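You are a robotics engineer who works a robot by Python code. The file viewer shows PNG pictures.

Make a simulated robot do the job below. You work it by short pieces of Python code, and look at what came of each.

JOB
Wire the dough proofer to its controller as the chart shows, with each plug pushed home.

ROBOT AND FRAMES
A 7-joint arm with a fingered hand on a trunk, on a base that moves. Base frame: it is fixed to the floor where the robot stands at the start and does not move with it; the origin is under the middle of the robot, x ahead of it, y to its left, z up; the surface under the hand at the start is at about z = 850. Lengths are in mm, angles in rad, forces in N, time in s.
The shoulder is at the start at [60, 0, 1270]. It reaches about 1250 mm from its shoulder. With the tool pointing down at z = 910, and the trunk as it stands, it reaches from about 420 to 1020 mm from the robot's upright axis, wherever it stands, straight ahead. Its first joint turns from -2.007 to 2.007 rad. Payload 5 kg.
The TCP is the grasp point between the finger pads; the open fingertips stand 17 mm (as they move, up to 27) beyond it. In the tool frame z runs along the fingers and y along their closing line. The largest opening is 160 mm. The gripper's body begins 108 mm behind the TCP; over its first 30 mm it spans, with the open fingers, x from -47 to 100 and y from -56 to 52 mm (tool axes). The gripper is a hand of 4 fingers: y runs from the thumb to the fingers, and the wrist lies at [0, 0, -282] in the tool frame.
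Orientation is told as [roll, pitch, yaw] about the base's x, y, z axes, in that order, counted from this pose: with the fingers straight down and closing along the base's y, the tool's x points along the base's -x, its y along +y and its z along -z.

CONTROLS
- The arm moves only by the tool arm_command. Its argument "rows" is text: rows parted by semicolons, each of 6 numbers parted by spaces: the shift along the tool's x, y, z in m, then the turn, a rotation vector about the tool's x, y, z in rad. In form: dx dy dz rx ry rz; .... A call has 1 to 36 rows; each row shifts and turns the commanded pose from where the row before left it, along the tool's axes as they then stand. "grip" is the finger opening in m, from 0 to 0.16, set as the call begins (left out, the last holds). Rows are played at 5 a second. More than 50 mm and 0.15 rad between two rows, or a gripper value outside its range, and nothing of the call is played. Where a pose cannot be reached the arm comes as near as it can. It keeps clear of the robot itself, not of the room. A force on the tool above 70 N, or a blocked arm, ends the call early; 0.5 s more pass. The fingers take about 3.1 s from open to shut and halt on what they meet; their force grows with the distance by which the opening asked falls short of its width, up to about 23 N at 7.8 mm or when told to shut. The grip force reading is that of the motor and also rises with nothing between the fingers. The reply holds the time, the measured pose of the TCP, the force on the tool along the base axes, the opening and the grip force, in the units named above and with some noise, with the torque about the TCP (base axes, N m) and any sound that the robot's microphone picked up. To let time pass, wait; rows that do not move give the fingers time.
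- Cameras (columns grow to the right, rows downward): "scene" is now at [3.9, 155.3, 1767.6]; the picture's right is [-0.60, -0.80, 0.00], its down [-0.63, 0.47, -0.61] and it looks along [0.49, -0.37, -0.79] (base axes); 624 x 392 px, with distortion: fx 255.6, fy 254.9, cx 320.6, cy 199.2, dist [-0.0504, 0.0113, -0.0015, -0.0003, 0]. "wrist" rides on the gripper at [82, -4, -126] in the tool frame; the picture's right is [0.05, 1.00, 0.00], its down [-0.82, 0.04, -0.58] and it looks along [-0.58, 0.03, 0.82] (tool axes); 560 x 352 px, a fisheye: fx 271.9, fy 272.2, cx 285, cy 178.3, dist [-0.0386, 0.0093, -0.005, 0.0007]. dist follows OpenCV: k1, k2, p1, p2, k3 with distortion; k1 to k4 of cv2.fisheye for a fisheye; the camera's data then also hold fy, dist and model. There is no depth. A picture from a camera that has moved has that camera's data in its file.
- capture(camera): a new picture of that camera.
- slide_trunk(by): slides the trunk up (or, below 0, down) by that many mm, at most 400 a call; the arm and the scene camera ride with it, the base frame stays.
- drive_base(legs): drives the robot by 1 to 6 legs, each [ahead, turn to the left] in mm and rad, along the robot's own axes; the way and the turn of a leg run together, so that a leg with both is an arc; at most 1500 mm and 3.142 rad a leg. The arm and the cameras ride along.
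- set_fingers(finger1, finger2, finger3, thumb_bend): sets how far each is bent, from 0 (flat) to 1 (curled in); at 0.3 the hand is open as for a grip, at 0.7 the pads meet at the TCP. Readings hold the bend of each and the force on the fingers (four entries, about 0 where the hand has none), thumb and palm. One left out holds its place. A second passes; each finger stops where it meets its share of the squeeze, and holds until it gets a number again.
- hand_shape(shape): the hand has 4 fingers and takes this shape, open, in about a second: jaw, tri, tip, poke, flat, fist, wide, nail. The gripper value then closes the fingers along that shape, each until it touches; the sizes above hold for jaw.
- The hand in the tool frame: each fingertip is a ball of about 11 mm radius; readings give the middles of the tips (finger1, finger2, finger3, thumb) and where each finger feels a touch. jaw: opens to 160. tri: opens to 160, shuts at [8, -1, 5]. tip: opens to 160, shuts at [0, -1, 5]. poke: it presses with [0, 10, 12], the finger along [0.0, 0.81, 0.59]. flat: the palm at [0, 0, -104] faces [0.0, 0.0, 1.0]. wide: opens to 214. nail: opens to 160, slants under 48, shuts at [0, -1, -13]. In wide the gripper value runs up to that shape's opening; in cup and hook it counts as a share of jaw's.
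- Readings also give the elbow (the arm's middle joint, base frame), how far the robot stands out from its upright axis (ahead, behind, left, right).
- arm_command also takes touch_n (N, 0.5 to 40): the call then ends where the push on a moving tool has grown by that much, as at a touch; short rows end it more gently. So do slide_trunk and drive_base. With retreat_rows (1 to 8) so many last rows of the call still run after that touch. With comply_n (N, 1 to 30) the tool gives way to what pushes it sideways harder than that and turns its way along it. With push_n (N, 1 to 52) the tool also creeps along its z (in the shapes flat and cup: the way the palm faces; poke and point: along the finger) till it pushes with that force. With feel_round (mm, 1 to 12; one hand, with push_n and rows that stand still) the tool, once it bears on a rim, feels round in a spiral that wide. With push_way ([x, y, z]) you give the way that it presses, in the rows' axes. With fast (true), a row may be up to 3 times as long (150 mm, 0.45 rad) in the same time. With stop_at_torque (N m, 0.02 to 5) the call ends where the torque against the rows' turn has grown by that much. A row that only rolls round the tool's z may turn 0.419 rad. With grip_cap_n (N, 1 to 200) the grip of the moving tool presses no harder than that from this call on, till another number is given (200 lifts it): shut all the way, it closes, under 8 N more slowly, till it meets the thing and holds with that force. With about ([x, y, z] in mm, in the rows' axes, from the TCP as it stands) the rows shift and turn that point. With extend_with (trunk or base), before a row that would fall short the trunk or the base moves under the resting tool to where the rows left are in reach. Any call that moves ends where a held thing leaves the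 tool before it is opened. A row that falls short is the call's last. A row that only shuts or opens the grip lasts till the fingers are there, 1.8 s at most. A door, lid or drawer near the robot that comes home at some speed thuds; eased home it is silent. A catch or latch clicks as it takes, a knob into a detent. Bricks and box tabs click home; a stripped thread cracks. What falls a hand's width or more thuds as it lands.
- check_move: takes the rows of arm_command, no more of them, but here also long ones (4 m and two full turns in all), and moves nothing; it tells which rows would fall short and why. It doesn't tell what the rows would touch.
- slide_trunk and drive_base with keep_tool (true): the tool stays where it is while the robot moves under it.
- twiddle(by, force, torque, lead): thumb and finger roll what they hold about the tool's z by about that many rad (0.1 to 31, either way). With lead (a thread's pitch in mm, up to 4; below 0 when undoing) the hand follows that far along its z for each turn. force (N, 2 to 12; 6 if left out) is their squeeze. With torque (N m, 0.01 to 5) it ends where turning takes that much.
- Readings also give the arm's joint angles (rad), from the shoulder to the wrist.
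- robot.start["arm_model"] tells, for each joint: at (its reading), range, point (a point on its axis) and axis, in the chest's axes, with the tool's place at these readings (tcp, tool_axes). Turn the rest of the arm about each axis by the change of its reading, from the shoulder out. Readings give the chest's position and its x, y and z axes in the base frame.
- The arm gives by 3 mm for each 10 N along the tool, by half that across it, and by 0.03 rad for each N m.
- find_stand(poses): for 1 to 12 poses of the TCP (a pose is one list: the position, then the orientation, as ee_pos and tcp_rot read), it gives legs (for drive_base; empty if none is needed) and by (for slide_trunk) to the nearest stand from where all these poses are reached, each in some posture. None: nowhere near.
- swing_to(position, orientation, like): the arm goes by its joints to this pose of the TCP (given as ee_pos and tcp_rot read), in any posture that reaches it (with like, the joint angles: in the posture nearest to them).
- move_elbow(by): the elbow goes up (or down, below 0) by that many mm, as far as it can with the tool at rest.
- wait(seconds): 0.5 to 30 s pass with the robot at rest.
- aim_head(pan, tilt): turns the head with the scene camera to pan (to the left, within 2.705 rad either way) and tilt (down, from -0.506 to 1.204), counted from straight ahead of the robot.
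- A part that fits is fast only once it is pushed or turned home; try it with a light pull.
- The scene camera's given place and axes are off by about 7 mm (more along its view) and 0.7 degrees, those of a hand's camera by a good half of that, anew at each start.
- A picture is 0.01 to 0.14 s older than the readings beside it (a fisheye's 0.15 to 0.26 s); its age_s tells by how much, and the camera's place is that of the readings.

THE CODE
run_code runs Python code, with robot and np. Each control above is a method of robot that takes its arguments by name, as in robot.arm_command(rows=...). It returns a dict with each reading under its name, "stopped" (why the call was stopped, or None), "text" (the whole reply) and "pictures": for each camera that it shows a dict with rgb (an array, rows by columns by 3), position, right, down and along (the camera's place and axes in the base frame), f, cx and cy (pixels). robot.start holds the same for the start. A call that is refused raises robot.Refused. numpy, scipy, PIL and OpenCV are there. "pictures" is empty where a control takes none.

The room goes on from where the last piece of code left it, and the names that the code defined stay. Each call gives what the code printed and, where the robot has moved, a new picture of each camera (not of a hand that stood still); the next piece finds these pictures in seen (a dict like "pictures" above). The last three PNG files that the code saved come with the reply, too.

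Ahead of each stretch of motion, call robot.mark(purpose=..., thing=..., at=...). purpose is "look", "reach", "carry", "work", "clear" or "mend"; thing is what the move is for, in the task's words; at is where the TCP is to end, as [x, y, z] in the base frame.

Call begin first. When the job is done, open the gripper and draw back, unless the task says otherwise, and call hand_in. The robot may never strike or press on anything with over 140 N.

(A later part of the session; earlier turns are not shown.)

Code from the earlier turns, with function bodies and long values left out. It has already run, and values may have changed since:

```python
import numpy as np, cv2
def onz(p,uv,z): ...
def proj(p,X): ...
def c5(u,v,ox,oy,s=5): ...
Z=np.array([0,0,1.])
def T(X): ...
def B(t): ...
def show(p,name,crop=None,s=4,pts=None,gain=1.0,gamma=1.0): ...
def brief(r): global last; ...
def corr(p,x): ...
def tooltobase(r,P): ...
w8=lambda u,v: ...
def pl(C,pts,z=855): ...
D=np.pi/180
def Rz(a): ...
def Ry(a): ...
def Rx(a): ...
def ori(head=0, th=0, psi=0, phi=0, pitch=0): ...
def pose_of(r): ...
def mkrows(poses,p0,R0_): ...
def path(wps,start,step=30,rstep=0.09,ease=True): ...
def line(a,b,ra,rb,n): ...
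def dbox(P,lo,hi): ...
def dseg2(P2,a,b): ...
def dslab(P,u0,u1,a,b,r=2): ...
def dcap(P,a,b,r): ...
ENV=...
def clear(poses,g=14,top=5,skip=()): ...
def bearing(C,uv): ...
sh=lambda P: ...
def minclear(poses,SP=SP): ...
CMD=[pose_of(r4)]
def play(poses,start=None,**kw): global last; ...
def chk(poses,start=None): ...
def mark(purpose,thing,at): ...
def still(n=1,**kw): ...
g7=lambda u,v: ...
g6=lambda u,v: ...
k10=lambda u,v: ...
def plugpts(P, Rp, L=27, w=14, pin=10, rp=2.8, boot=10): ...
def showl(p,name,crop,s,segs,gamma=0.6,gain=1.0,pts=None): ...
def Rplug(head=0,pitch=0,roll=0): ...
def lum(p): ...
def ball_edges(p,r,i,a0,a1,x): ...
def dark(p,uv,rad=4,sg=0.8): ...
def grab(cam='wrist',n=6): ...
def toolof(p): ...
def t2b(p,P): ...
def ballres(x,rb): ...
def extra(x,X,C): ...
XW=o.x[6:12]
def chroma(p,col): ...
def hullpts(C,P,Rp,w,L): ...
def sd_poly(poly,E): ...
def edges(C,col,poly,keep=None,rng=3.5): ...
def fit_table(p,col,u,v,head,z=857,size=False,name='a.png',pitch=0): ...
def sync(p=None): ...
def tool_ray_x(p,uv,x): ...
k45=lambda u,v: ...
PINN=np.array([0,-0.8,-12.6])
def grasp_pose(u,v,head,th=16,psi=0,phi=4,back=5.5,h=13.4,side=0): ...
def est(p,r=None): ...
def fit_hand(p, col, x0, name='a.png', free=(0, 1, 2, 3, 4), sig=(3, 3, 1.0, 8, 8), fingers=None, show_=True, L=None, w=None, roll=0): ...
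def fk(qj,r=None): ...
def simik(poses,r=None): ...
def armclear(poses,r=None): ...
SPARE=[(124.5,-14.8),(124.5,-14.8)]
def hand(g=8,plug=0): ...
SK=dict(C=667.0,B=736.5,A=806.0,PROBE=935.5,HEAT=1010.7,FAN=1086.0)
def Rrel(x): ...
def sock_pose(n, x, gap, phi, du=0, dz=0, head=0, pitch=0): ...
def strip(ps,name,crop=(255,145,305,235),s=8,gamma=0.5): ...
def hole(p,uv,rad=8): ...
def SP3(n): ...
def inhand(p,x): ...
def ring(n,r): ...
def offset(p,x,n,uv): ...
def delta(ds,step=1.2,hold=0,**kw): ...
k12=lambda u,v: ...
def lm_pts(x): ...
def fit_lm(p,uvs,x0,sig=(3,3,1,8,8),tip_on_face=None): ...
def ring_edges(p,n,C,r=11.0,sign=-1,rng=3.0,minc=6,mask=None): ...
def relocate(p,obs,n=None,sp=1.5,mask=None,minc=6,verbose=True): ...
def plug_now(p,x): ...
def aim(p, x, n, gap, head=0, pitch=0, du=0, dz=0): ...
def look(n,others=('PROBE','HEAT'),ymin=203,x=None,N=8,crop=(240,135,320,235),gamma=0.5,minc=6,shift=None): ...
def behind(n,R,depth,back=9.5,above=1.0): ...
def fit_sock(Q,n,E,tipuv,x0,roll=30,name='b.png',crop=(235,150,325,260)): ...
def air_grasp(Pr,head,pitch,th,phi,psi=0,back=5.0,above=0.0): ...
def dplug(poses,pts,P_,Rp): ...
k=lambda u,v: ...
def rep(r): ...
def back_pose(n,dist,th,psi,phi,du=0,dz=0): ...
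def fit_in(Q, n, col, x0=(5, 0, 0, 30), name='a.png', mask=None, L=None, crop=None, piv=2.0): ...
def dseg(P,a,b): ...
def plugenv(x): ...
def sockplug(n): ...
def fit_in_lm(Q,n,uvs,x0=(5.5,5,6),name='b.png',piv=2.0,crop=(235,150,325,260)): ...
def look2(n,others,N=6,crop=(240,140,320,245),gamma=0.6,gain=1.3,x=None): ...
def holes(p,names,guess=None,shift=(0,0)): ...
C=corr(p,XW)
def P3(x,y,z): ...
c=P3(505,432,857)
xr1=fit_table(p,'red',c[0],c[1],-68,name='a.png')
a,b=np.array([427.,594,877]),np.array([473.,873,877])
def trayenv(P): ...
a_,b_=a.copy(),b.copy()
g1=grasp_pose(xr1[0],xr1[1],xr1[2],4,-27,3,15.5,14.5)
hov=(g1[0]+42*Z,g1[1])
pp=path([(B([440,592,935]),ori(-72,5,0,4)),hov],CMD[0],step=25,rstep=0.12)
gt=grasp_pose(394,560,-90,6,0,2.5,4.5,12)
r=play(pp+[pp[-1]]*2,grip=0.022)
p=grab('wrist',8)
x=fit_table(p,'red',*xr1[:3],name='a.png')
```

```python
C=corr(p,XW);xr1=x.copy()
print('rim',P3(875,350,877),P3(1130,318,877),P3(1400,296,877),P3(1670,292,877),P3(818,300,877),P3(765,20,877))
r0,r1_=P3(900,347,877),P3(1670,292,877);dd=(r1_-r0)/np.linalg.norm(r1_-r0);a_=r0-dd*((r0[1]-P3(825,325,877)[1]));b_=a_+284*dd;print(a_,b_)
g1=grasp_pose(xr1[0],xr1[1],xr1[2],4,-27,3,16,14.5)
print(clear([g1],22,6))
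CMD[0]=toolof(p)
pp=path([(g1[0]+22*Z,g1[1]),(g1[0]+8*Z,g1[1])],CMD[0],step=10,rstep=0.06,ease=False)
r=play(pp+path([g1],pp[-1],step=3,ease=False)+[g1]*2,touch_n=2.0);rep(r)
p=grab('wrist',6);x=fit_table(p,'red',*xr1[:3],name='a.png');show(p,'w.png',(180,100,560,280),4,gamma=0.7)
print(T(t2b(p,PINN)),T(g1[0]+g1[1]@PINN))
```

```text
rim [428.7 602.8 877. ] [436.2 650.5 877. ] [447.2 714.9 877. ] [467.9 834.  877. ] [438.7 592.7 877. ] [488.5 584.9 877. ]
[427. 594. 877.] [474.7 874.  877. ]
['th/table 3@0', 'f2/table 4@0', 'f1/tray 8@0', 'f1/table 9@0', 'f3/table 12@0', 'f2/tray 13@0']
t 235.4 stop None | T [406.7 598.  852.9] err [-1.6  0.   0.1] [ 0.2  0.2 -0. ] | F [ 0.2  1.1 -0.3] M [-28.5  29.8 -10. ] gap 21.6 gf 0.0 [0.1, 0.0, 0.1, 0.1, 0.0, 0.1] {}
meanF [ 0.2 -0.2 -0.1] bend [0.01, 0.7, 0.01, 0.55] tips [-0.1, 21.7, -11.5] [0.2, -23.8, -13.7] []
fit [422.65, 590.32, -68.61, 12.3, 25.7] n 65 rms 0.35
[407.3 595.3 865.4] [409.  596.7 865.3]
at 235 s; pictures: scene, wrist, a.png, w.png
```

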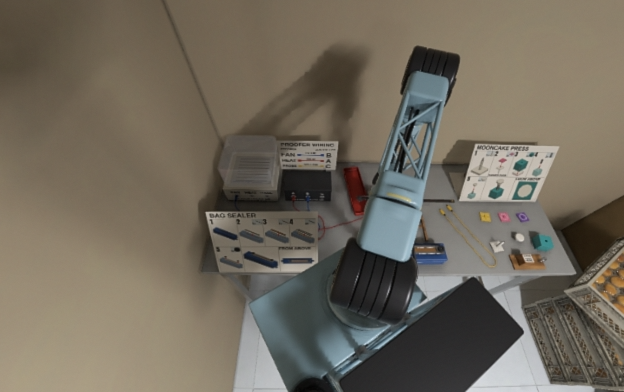

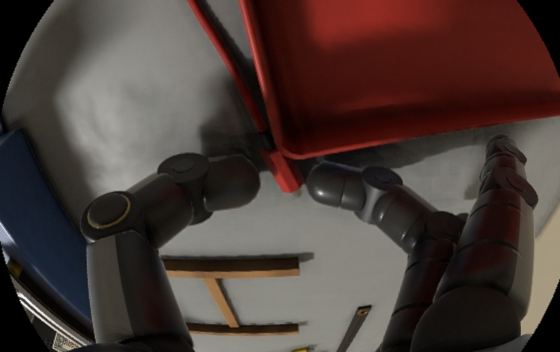

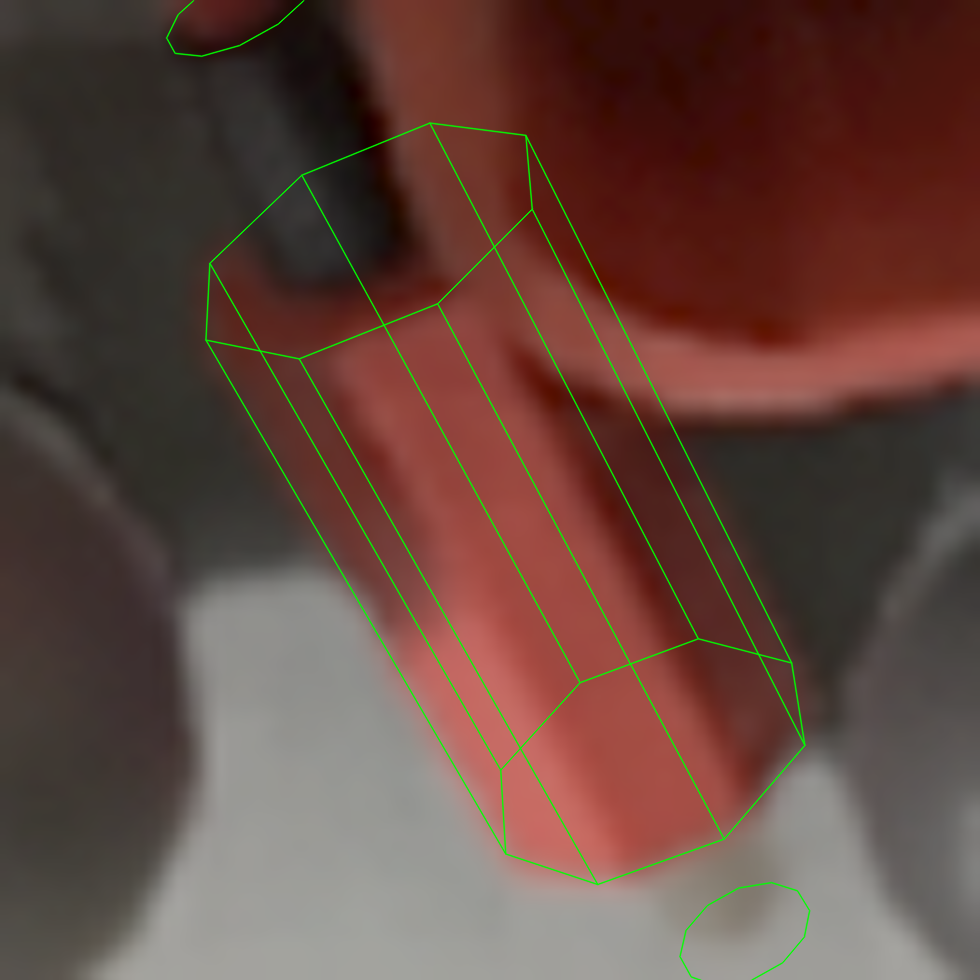

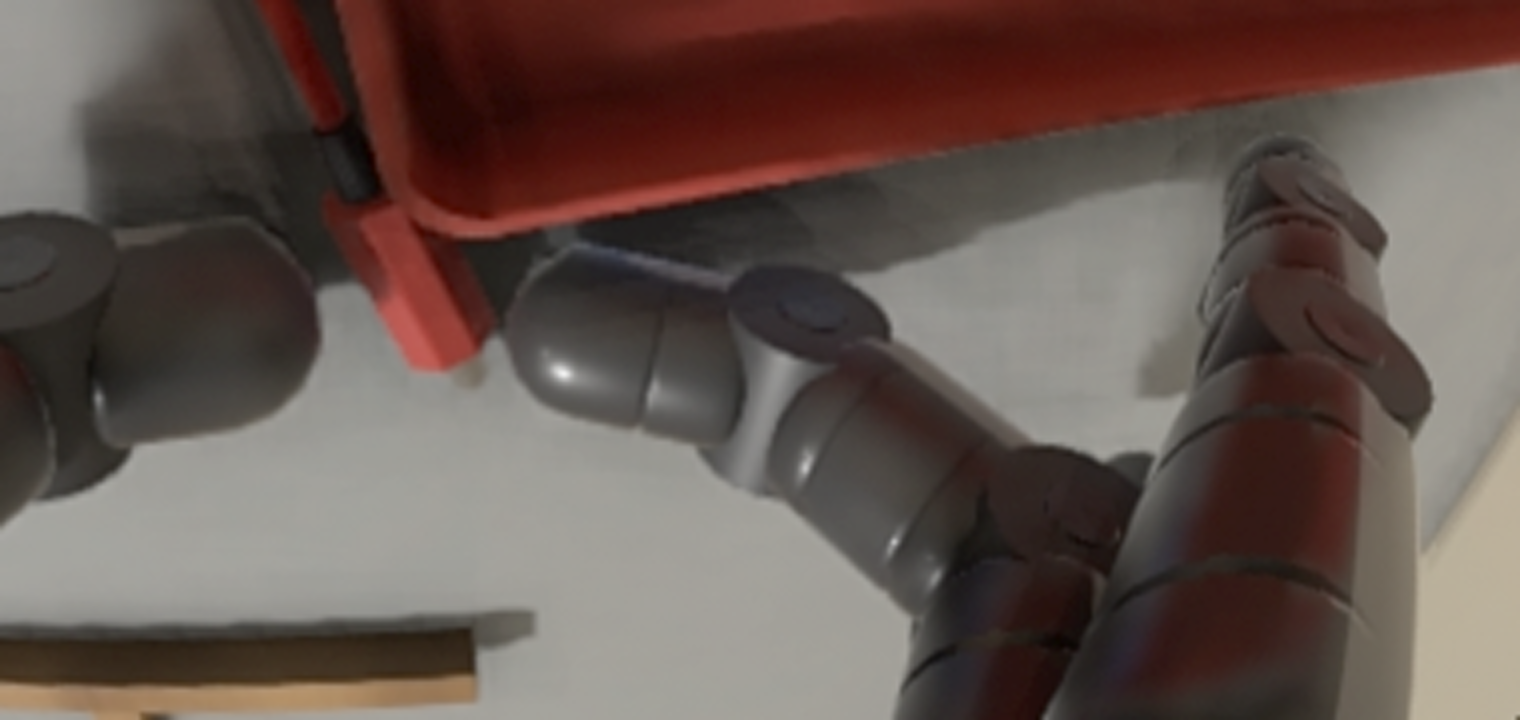

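```python
CMD[0]=toolof(p);q,R=CMD[0]
w1=(q+B([0,-7,-0.5]),R)
e=grasp_pose(395,562,-93,5,0,3,16,14.3)
mark('carry','second red plug, drawn clear of the tray',T(e[0]))
pd=path([w1,(q+B([-8,-17,-0.3]),R),e],CMD[0],step=5,rstep=0.04);print(len(pd),clear(pd,10,5))
r=play(pd+[e],grip=0.004,grip_cap_n=2.5);rep(r)
p=grab('wrist',6);x=fit_table(p,'red',395,562,-90,name='a.png');show(p,'w.png',(180,60,560,280),4,gamma=0.7)
print(T(t2b(p,PINN)))
```

```text
12 ['th/table 3@2', 'f2/table 3@2', 'f1/tray 8@2', 'f1/table 9@11', 'f3/table 11@2']
t 238.1 stop None | T [378.1 563.2 853.9] err [-0.1  0.6  1.3] [ 0.2  0.4 -0.2] | F [-0.7  0.7  0.9] M [-13.8  -3.1  30. ] gap 7.2 gf 2.7 [0.0, 2.5, 0.1, 0.1, 2.4, 0.0] {'touch': [None, [-0.9, 5.3, -4.8], None, [1.1, -8.2, -3.0]]}
meanF None bend [0.12, 0.73, 0.12, 0.59] tips [-0.7, 12.3, -11.8] [-0.1, -17.5, -14.4] []
fit [398.16, 558.81, -84.66, 12.29, 25.7] n 61 rms 1.15
[380.9 560.3 866. ]
at 238 s; pictures: scene, wrist, a.png, w.png
```

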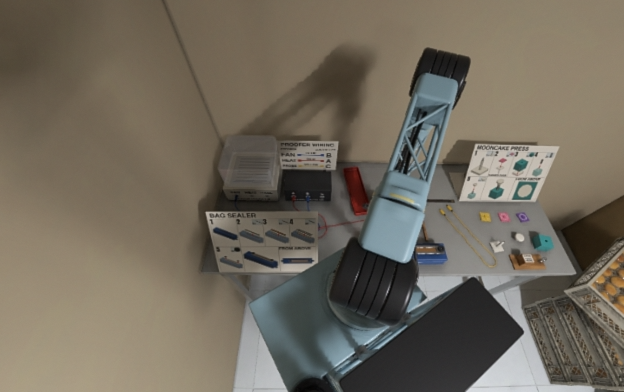

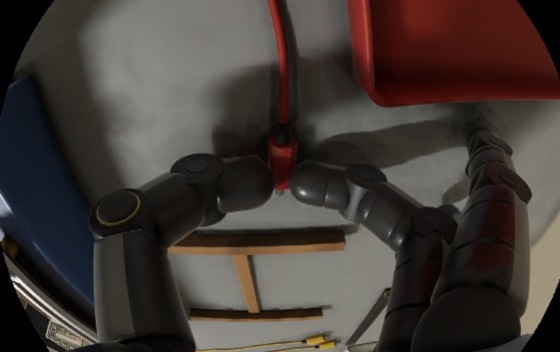

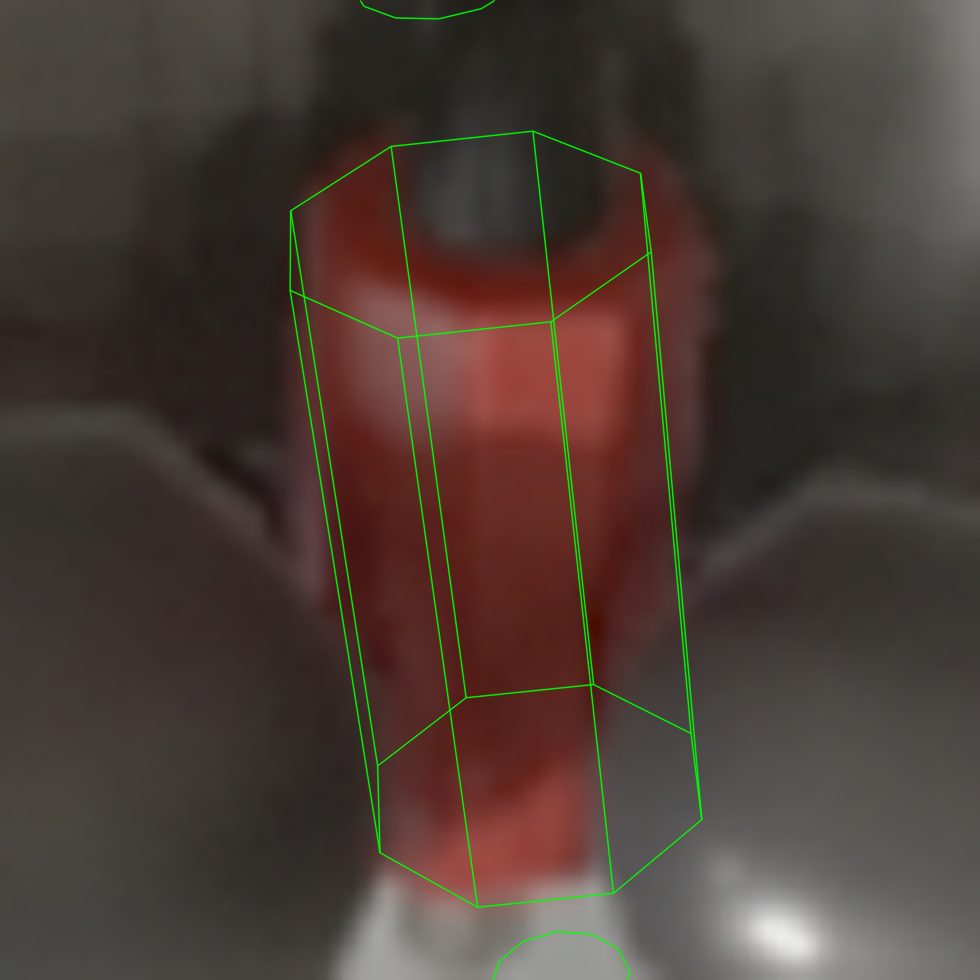

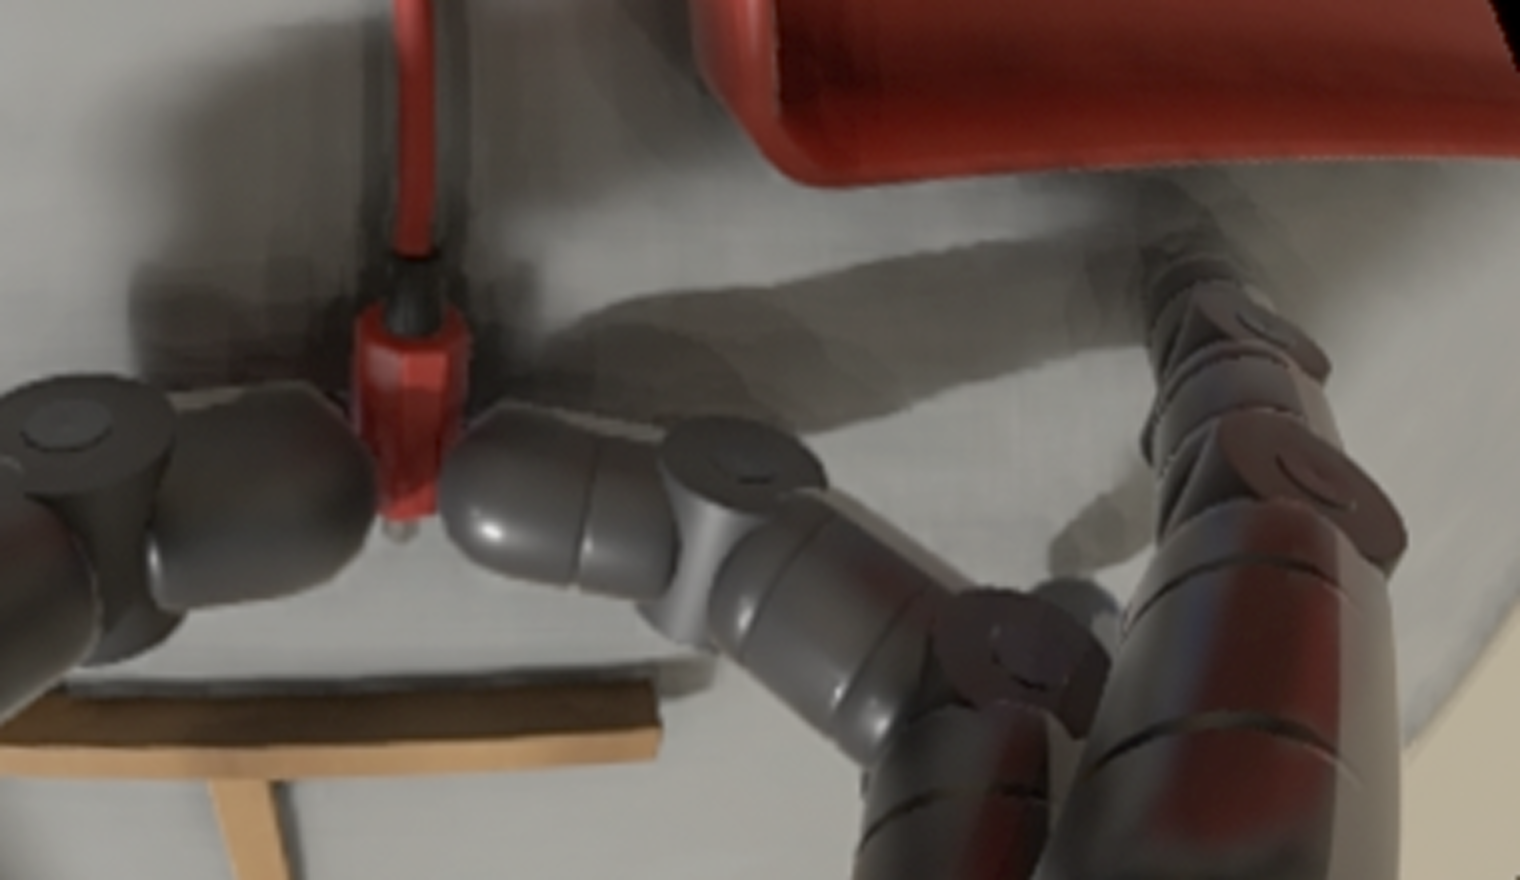

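```python
def worst(P,g):
    H=hand(g);best=(99,'')
    for k,S in H.items():
        Pp=T(S[:,:3]@P[1].T+P[0])
        for e in ('prf','hood','ctrl','table','pF','pA','pB','pH','card','lever','chart','wallL'):
            if e not in ENV: continue
            d=(ENV[e](Pp)-S[:,3]).min()
            if d<best[0]: best=(d,k+'/'+e)
    return best
def search(n,ths=(4,6,8),sps=((95,4),(122,-12))):
  for sp in sps:
    SPARE[:]=[sp,sp]
    for th in ths:
        x=np.array([4.8,-2,-8.8,0,th]);res=[]
        for head in (-4,-2,0,2,4,6):
            for phi in (0,8,16,24,30,34,38,42,46):
                w=worst(sock_pose(n,x,5.5,phi,head=head,pitch=3),7);res.append((round(w[0],1),head,phi,w[1]))
        print(sp,th,sorted(res,reverse=True)[:4])
search('HEAT')
```

```text
(95, 4) 4 [(np.float64(-3.9), -4, 46, 'f3/prf'), (np.float64(-4.1), 6, 24, 'f3/prf'), (np.float64(-4.2), 6, 34, 'f3/prf'), (np.float64(-4.2), 6, 30, 'f3/prf')]
(95, 4) 6 [(np.float64(-3.0), -4, 46, 'f3/prf'), (np.float64(-3.4), -2, 46, 'palm/prf'), (np.float64(-4.4), 6, 34, 'f3/prf'), (np.float64(-4.4), 6, 30, 'f3/prf')]
(95, 4) 8 [(np.float64(-2.1), -2, 46, 'f3/prf'), (np.float64(-2.1), -4, 46, 'f3/prf'), (np.float64(-3.2), 0, 46, 'palm/prf'), (np.float64(-4.7), 6, 34, 'f3/prf')]
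(122, -12) 4 [(np.float64(2.8), -2, 34, 'f3/hood'), (np.float64(2.0), 0, 34, 'palm/prf'), (np.float64(1.4), 2, 34, 'palm/prf'), (np.float64(1.0), 2, 30, 'f3/prf')]
(122, -12) 6 [(np.float64(4.1), 0, 34, 'palm/prf'), (np.float64(3.6), 4, 30, 'f3/prf'), (np.float64(3.1), -2, 34, 'f3/hood'), (np.float64(2.8), 2, 34, 'palm/prf')]
(122, -12) 8 [(np.float64(6.7), 0, 34, 'palm/prf'), (np.float64(5.5), 6, 30, 'palm/hood'), (np.float64(4.8), 2, 34, 'palm/prf'), (np.float64(4.6), 4, 30, 'f3/prf')]
at 238 s; pictures: none, as the robot has not moved
```

```python
SPARE[:]=[(124,-14),(124,-14)]
CMD[0]=toolof(p);x2=np.array([398.3,560.3,-92.0])
g2=grasp_pose(x2[0],x2[1],x2[2],6,-1.5,2.5,5.0,13.0,side=0.7)
print(clear([g2],18,5))
mark('reach','second red plug',T(g2[0]))
pp=path([(g2[0]+1*Z,g2[1])],CMD[0],step=4,rstep=0.03,ease=False);pp+=path([(g2[0]-5*Z,g2[1])],pp[-1],step=1.8,ease=False);print(len(pp))
r=play([CMD[0]]*2+pp+[pp[-1]],grip=0.018,touch_n=2.5);rep(r)
p=grab('wrist',6);x=fit_table(p,'red',*x2,name='a.png');show(p,'w.png',(180,60,560,280),4,gamma=0.7)
print(T(t2b(p,PINN)));q,R=toolof(p);print('rear in tool',(B([x[0],x[1],857.2])-q)@R,'axis in tool',Rplug(x[2])[:,0]@R/D)
```

```text
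['th/table 1@0', 'f2/table 2@0', 'f1/table 6@0', 'f1/tray 11@0', 'f3/table 12@0']
8
t 241.5 stop stopped in row 11: the force on the tool changed by as much as was asked; the commanded pose now lies on the row's line, as far along as the tool got | T [389.9 562.7 849.1] err [-2.4  0.6  2.8] [-0.3 -0.2  0.4] | F [0.4 0.1 1.6] M [27.6  6.2  0. ] gap 18.4 gf 0.1 [0.0, 0.0, 0.0, 0.1, 1.7, 0.1] {'touch': [None, None, None, [3.0, -21.0, -2.3]]}
meanF None bend [0.01, 0.71, 0.02, 0.56] tips [-0.1, 19.8, -11.6] [0.3, -21.6, -14.3] []
fit [407.07, 558.08, -84.31, 12.28, 25.7] n 77 rms 0.94
[392.9 561.1 861.3]
rear in tool [ 14.4  -4.7 -10.2] axis in tool [-56.2   8.8   6.5]
at 242 s; pictures: scene, wrist, a.png, w.png
```

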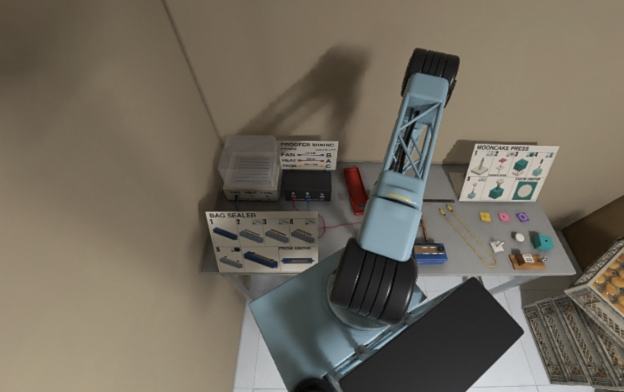

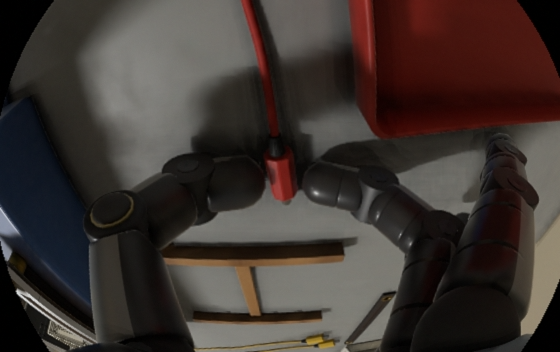

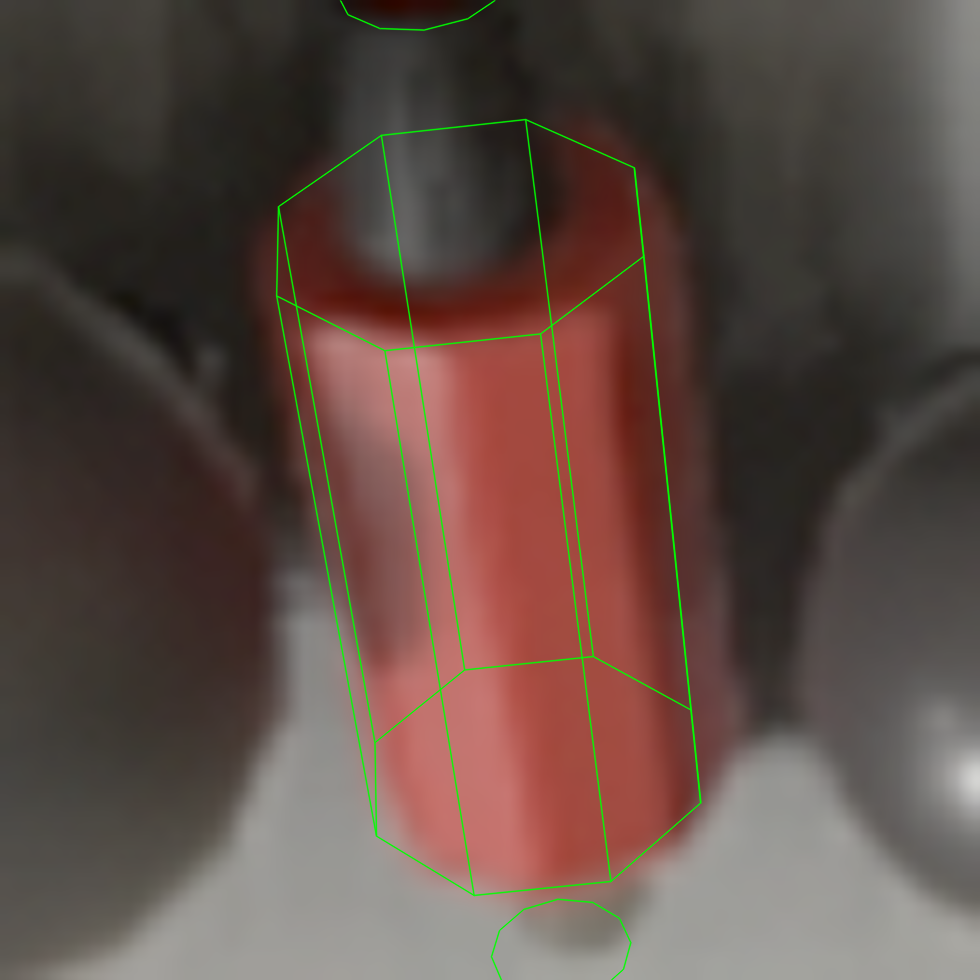

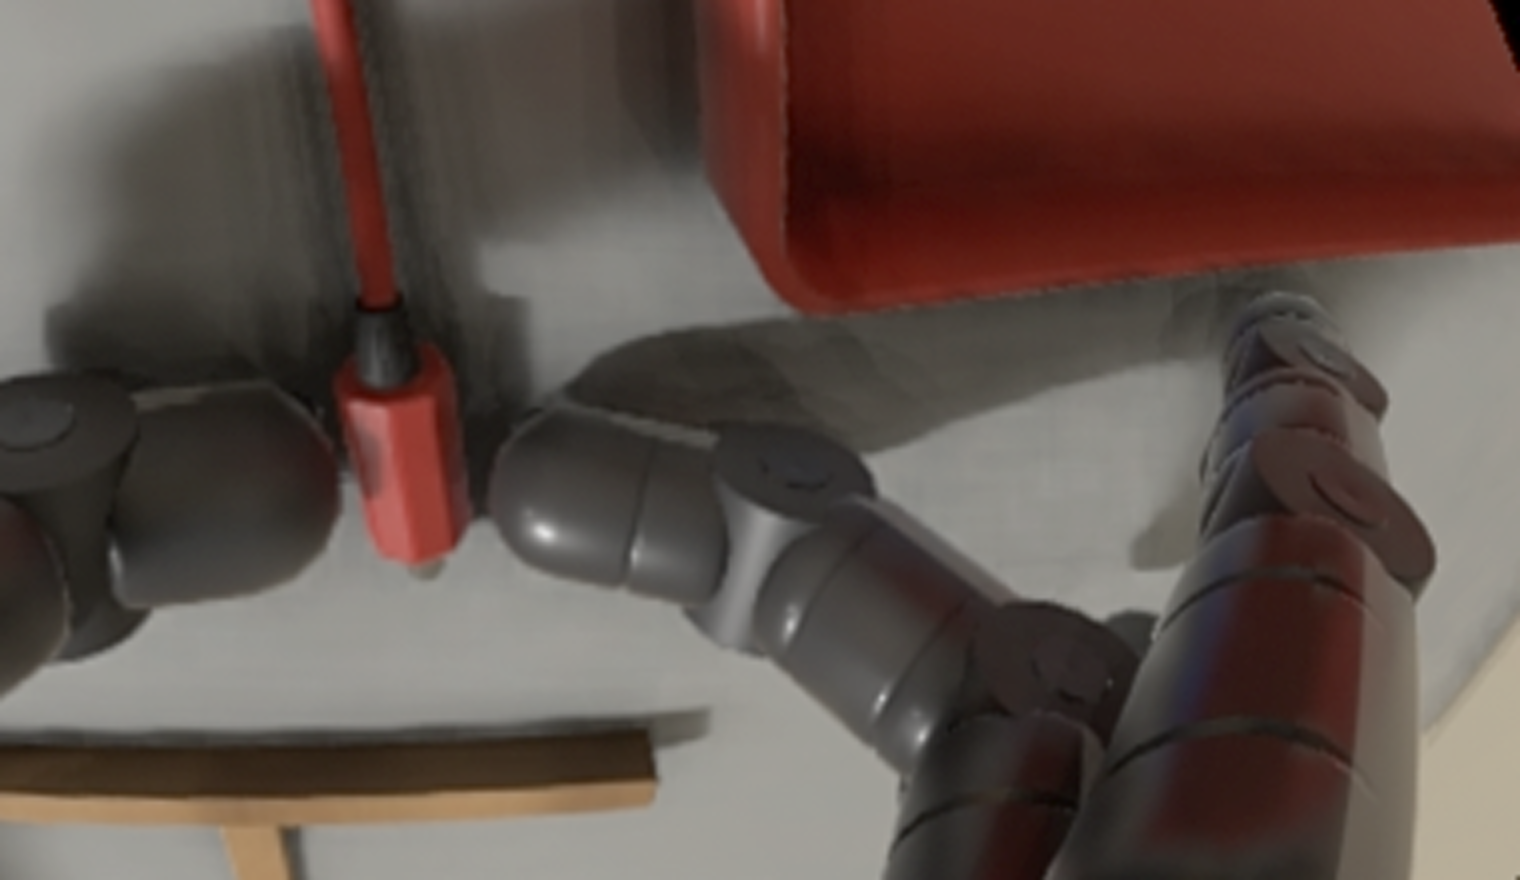

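```python
CMD[0]=toolof(p);x2=np.array([407.0,558.3,-84.3])
g2=grasp_pose(x2[0],x2[1],x2[2],6,-11.5,2.5,5.0,11.3,side=0.7)
SPARE[:]=[(112,-5),(112,-5)];print(clear([g2],10,7))
pp=path([(g2[0]+0.6*Z,g2[1])],CMD[0],step=3.5,rstep=0.03,ease=False);print(len(pp))
r=play(pp+[g2]*2,touch_n=3);rep(r)
p=grab('wrist',6);x=fit_table(p,'red',*x2,name='a.png');show(p,'w.png',(180,60,560,280),4,gamma=0.7)
print(T(t2b(p,PINN)));q,R=toolof(p);print('rear in tool',(B([x[0],x[1],857.2])-q)@R,'axis in tool',Rplug(x[2])[:,0]@R/D)
```

```text
['f1/table -5@0', 'th/table -0@0', 'f2/table 0@0', 'f3/table 0@0', 'f1/tray 3@0', 'f2/tray 16@0', 'th/sealer 39@0']
3
t 242.8 stop None | T [400.4 561.1 849.7] err [-0.7  0.4  0.1] [-0.2 -0.   0.1] | F [ 0.6 -1.3  0.3] M [22.2 -2.2  0. ] gap 19.1 gf 0.1 [0.0, 0.0, 0.0, 0.1, 0.3, 0.1] {}
meanF None bend [0.01, 0.71, 0.02, 0.56] tips [-0.1, 19.8, -11.6] [-0.1, -23.2, -13.6] []
fit [406.79, 558.77, -85.5, 12.29, 25.7] n 70 rms 0.94
[402.3 560.5 863. ]
rear in tool [ 4.8 -3.3 -7.3] axis in tool [-56.1  10.1   5.9]
at 243 s; pictures: scene, wrist, a.png, w.png
```

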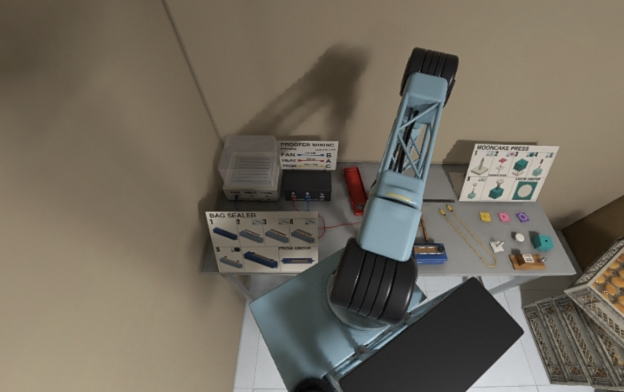

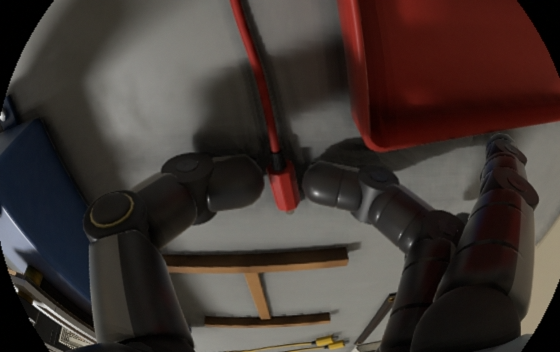

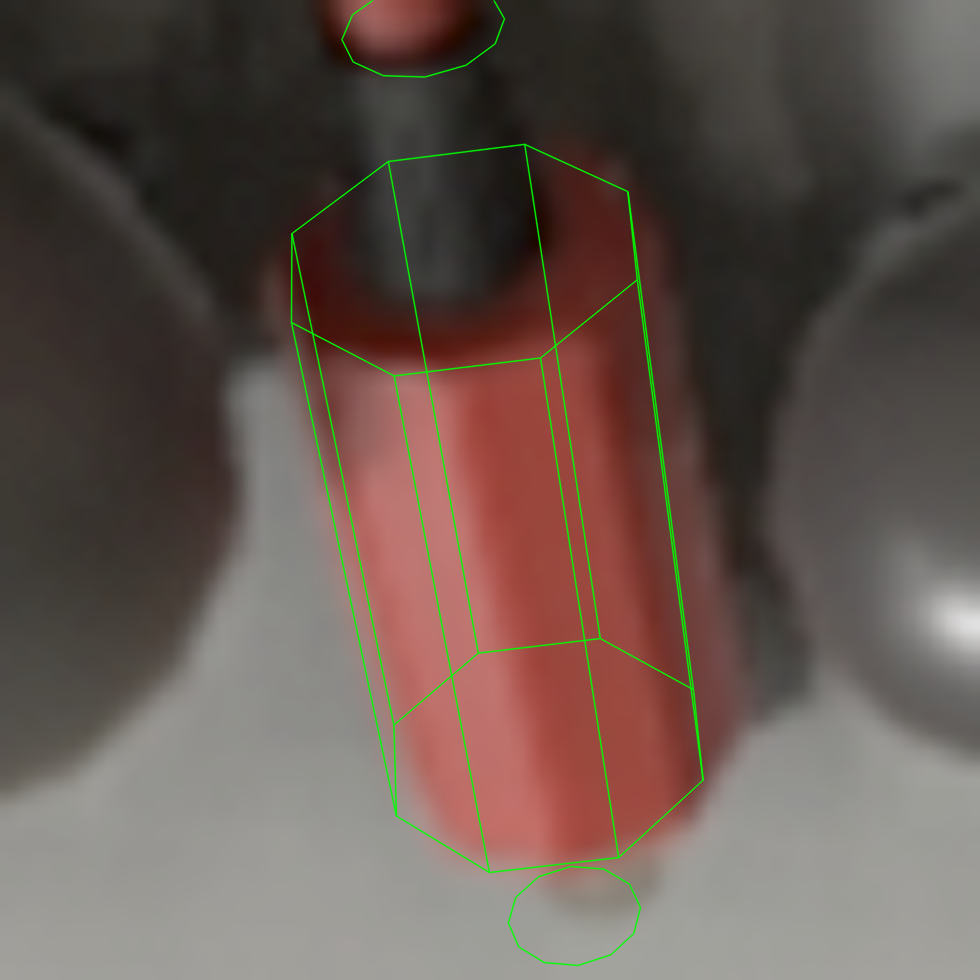

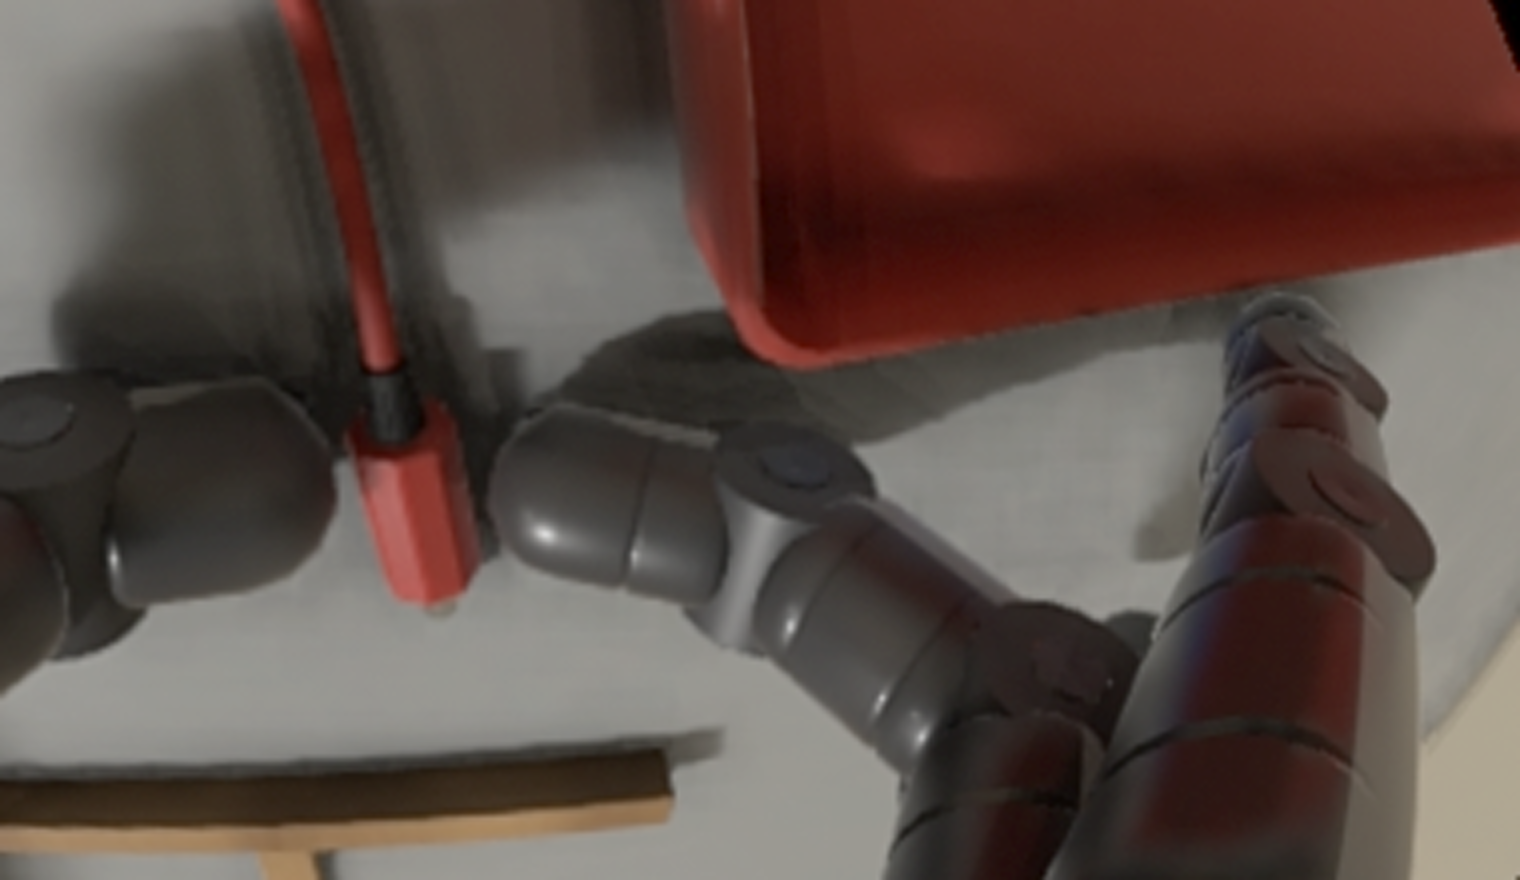

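```python
r=still(3,grip=0.0,grip_cap_n=4.5,push_n=2.5);rep(r)
p=grab('wrist',2);CMD[0]=toolof(p);q,R=CMD[0]
mark('carry','second red plug to socket HEAT',[1019,628,888])
w1=(q+B([-3,0,30]),R);w2=(q+B([12,8,72]),ori(-82,6,0,4))
pp=path([w1,w2],CMD[0],step=13,rstep=0.07);print(len(pp))
r=play(pp[:4])
r=play(pp[4:]+[pp[-1]]*2,grip=0.0,grip_cap_n=8.5);rep(r);print(r['fingertips'])
p=grab('wrist',6);show(p,'w.png',(240,140,320,245),10,gamma=0.6)
```

```text
t 244.8 stop None | T [400.2 563.3 849.6] err [-0.9  2.6 -0. ] [-1.2 -0.1  0.1] | F [1.2 1.9 3.9] M [-455.7   27.8   40. ] gap 9.2 gf 4.4 [3.0, 2.7, 0.8, 0.0, 2.6, 0.0] {'touch': [[31.4, 111.0, 3.7], [-0.8, 6.4, -9.9], [-29.1, 104.2, 8.7], [2.3, -7.8, -10.3]]}
meanF [0.6 1.8 3.5] bend [0.13, 0.73, 0.19, 0.58] tips [0.0, 13.6, -12.3] [-0.6, -17.5, -14.4] []
8
t 246.1 stop None | T [396.  562.9 888.1] err [-2.6  0.6 -0.3] [ 0.8  0.2 -0.3] | F [ 0.1 -0.1 -0.5] M [ 0.  0. 30.] gap 7.7 gf 4.7 [0.1, 2.9, 0.1, 0.0, 2.8, 0.0] {'touch': [None, [-0.9, 5.8, -8.6], None, [1.6, -7.1, -9.7]]}
t 247.4 stop None | T [411.4 570.4 920. ] err [-1.6  0.5 -2.6] [ 1.1  0.2 -0.1] | F [ 0.8 -0.6 -0.8] M [-27.6  -6.2   0. ] gap 7.2 gf 8.6 [0.0, 6.3, 0.0, 0.1, 6.3, 0.0] {'touch': [None, [-0.4, 5.5, -8.4], None, [0.6, -6.9, -10.5]]}
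meanF [0.2 0.1 0.2] bend [0.27, 0.73, 0.27, 0.59] tips [-0.1, 12.8, -12.4] [-0.1, -17.3, -15.7] []
[[30.0, 94.5, 4.2], [-0.1, 12.8, -12.4], [-30.9, 94.0, 4.2], [-0.1, -17.3, -15.7]]
at 247 s; pictures: scene, wrist, w.png
```

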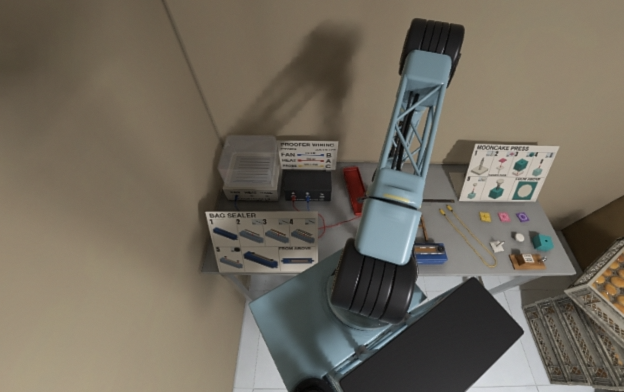

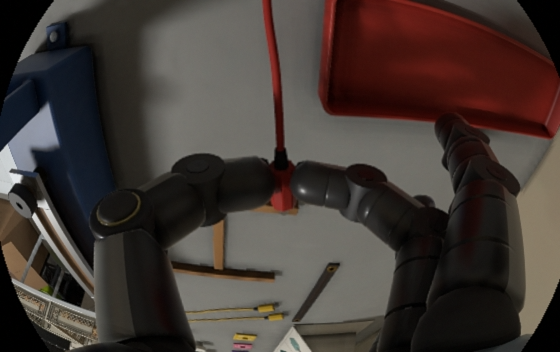

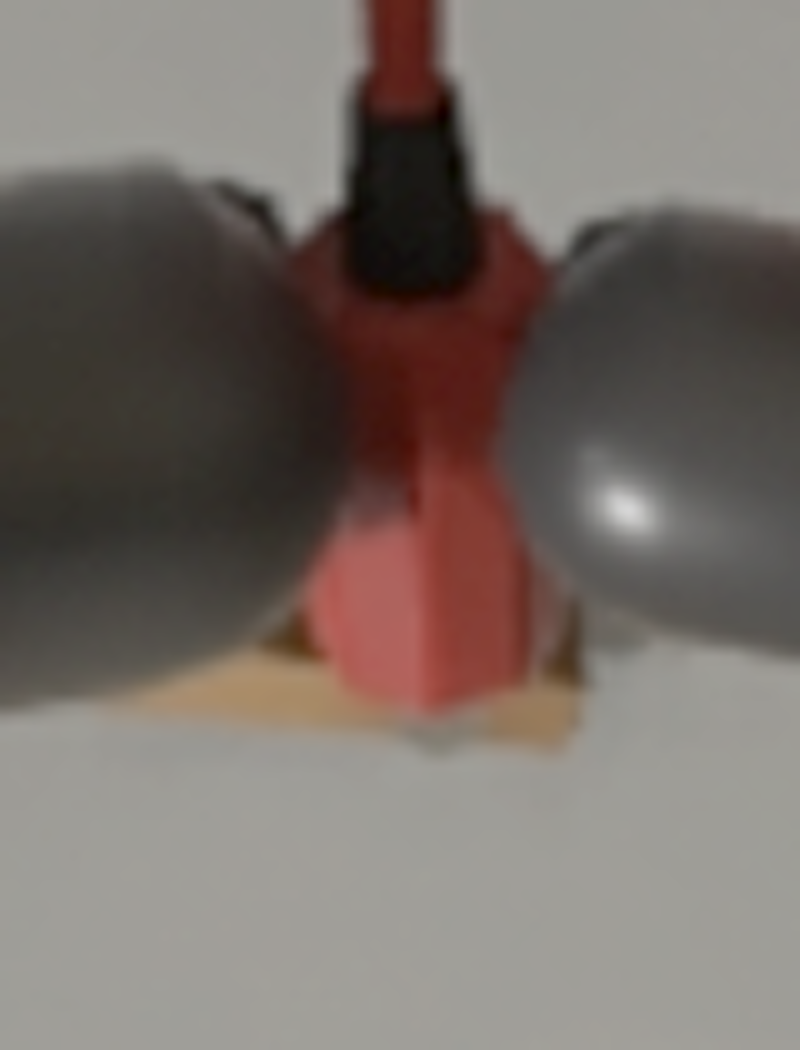

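```python
uv=[c5(415,298,240,140,10),c5(417,347,240,140,10),c5(434,712,240,140,10),None,c5(405,118,240,140,10)]
xh=fit_lm(p,uv,[5.5,-2,-8.3,-5,5.5],sig=(2,2,0.6,8,2))
SPARE[:]=[(122,-12),(122,-12)]
for head,pitch,phi in ((0,3,34),(2,4,34),(4,4,34),(4,4,32),(5,4,30)): print(head,pitch,phi,clear([sock_pose('HEAT',xh,5.5,phi,head=head,pitch=pitch)],7,4))
CMD[0]=toolof(p)
P=sock_pose('HEAT',xh,20,34,head=2,pitch=4)
wps=[(B([480,585,935]),ori(-48,6,0,5)),(B([610,572,938]),ori(-10,8,0,10)),(B([820,585,935]),ori(0,9,0,24)),(B([970,603,912]),P[1]),(P[0]+B([-4,-8,4]),P[1]),P]
pp=path(wps,CMD[0],step=27,rstep=0.11);print(len(pp),clear(pp,7,6));print(armclear(pp))
```

```text
lm [6.43, -2.52, -8.36, -5.13, 4.6] +- [0.4 0.1 0.6 0.6 0.9] res [ 0.   0.7 -0.2 -0.7  0.1 -0.1  0.2  0.1]
0 3 34 ['f3/hood -6@0', 'palm/prf 3@0', 'palm/hood 5@0', 'f3/prf 7@0']
2 4 34 ['f3/hood -2@0', 'palm/prf 2@0', 'palm/hood 6@0', 'f3/prf 7@0']
4 4 34 ['palm/prf 1@0', 'f3/hood 2@0', 'palm/hood 4@0', 'f3/prf 7@0']
4 4 32 ['f3/hood 2@0', 'f3/prf 4@0', 'palm/prf 4@0', 'palm/hood 5@0']
5 4 30 ['f3/prf 0@0', 'palm/hood 3@0', 'f3/hood 3@0', 'palm/prf 7@0']
30 ['f3/ctrl 8@9', 'f3/prf 9@29', 'palm/prf 11@29', 'f3/hood 13@29', 'th/table 17@29', 'f1/ctrl 18@7']
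([('lever', (29, 10)), ('hood', (37, 29)), ('card', (51, 20))], [0.51, 1.34, 0.52, 1.85, -0.25, -0.25, -1.14], array([ 633.1,  600.2, 1524.9]))
at 247 s; pictures: none, as the robot has not moved
```

```python
P=sock_pose('HEAT',xh,21,33,head=4,pitch=4)
wps=[(B([480,585,937]),ori(-48,6,0,5)),(B([610,570,940]),ori(-10,8,0,11)),(B([820,585,935]),ori(0,9,0,24)),(B([970,603,912]),P[1]),(P[0]+B([-4,-8,4]),P[1]),P]
pp=path(wps,CMD[0],step=27,rstep=0.11);print(len(pp),clear(pp,7,6))
r=robot.set_fingers(finger1=0,finger3=0);brief(r);print(r['bend'],r['finger forces'])
r=play(pp+[pp[-1]]*2);rep(r)
p=grab('wrist',6);show(p,'w.png',None,3,gamma=0.6)
C=corr(p,XW);print({k:proj(C,SP3(k)).round(1) for k in SK})
ps=grab('scene',3); show(ps,'s.png',(200,130,460,290),6,gamma=0.8)
```

```text
30 ['f3/prf 9@29', 'palm/prf 10@29', 'f3/ctrl 12@9', 'f3/hood 17@29', 'th/table 18@29', 'f1/ctrl 19@7']
t 248.4 stop None | T [411.5 570.6 919.9] rpy [0.051, -0.098, -2.003] | F(T) [-0.2  0.4 -0.3] M [0.03, 0.0, -0.01] gap 115.8 gf 6.4
[0.14, 0.73, 0.15, 0.59] [0.0, 6.5, 0.0, 0.0, 6.5, 0.1]
t 254.9 stop None | T [1013.5  627.1  888.8] err [-1.   3.1 -0.3] [ 0.   0.1 -0. ] | F [-0.2 -0.5 -0.4] M [ 11.6 -19.1  20. ] gap 117.1 gf 6.5 [0.0, 6.1, 0.0, 0.1, 6.4, 0.0] {'touch': [None, [-1.4, 6.2, -7.5], None, [1.2, -7.4, -8.5]]}
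meanF [-0.6  0.1 -0.2] bend [0.13, 0.73, 0.13, 0.59] tips [-0.1, 12.8, -12.4] [0.4, -16.0, -13.9] []
{'C': array([-61.7, 344.9]), 'B': array([-35.5, 340.2]), 'A': array([  7.5, 329.9]), 'PROBE': array([167.4, 275.4]), 'HEAT': array([284.8, 224.7]), 'FAN': array([369.2, 183.3])}
at 255 s; pictures: scene, wrist, w.png, s.png
```

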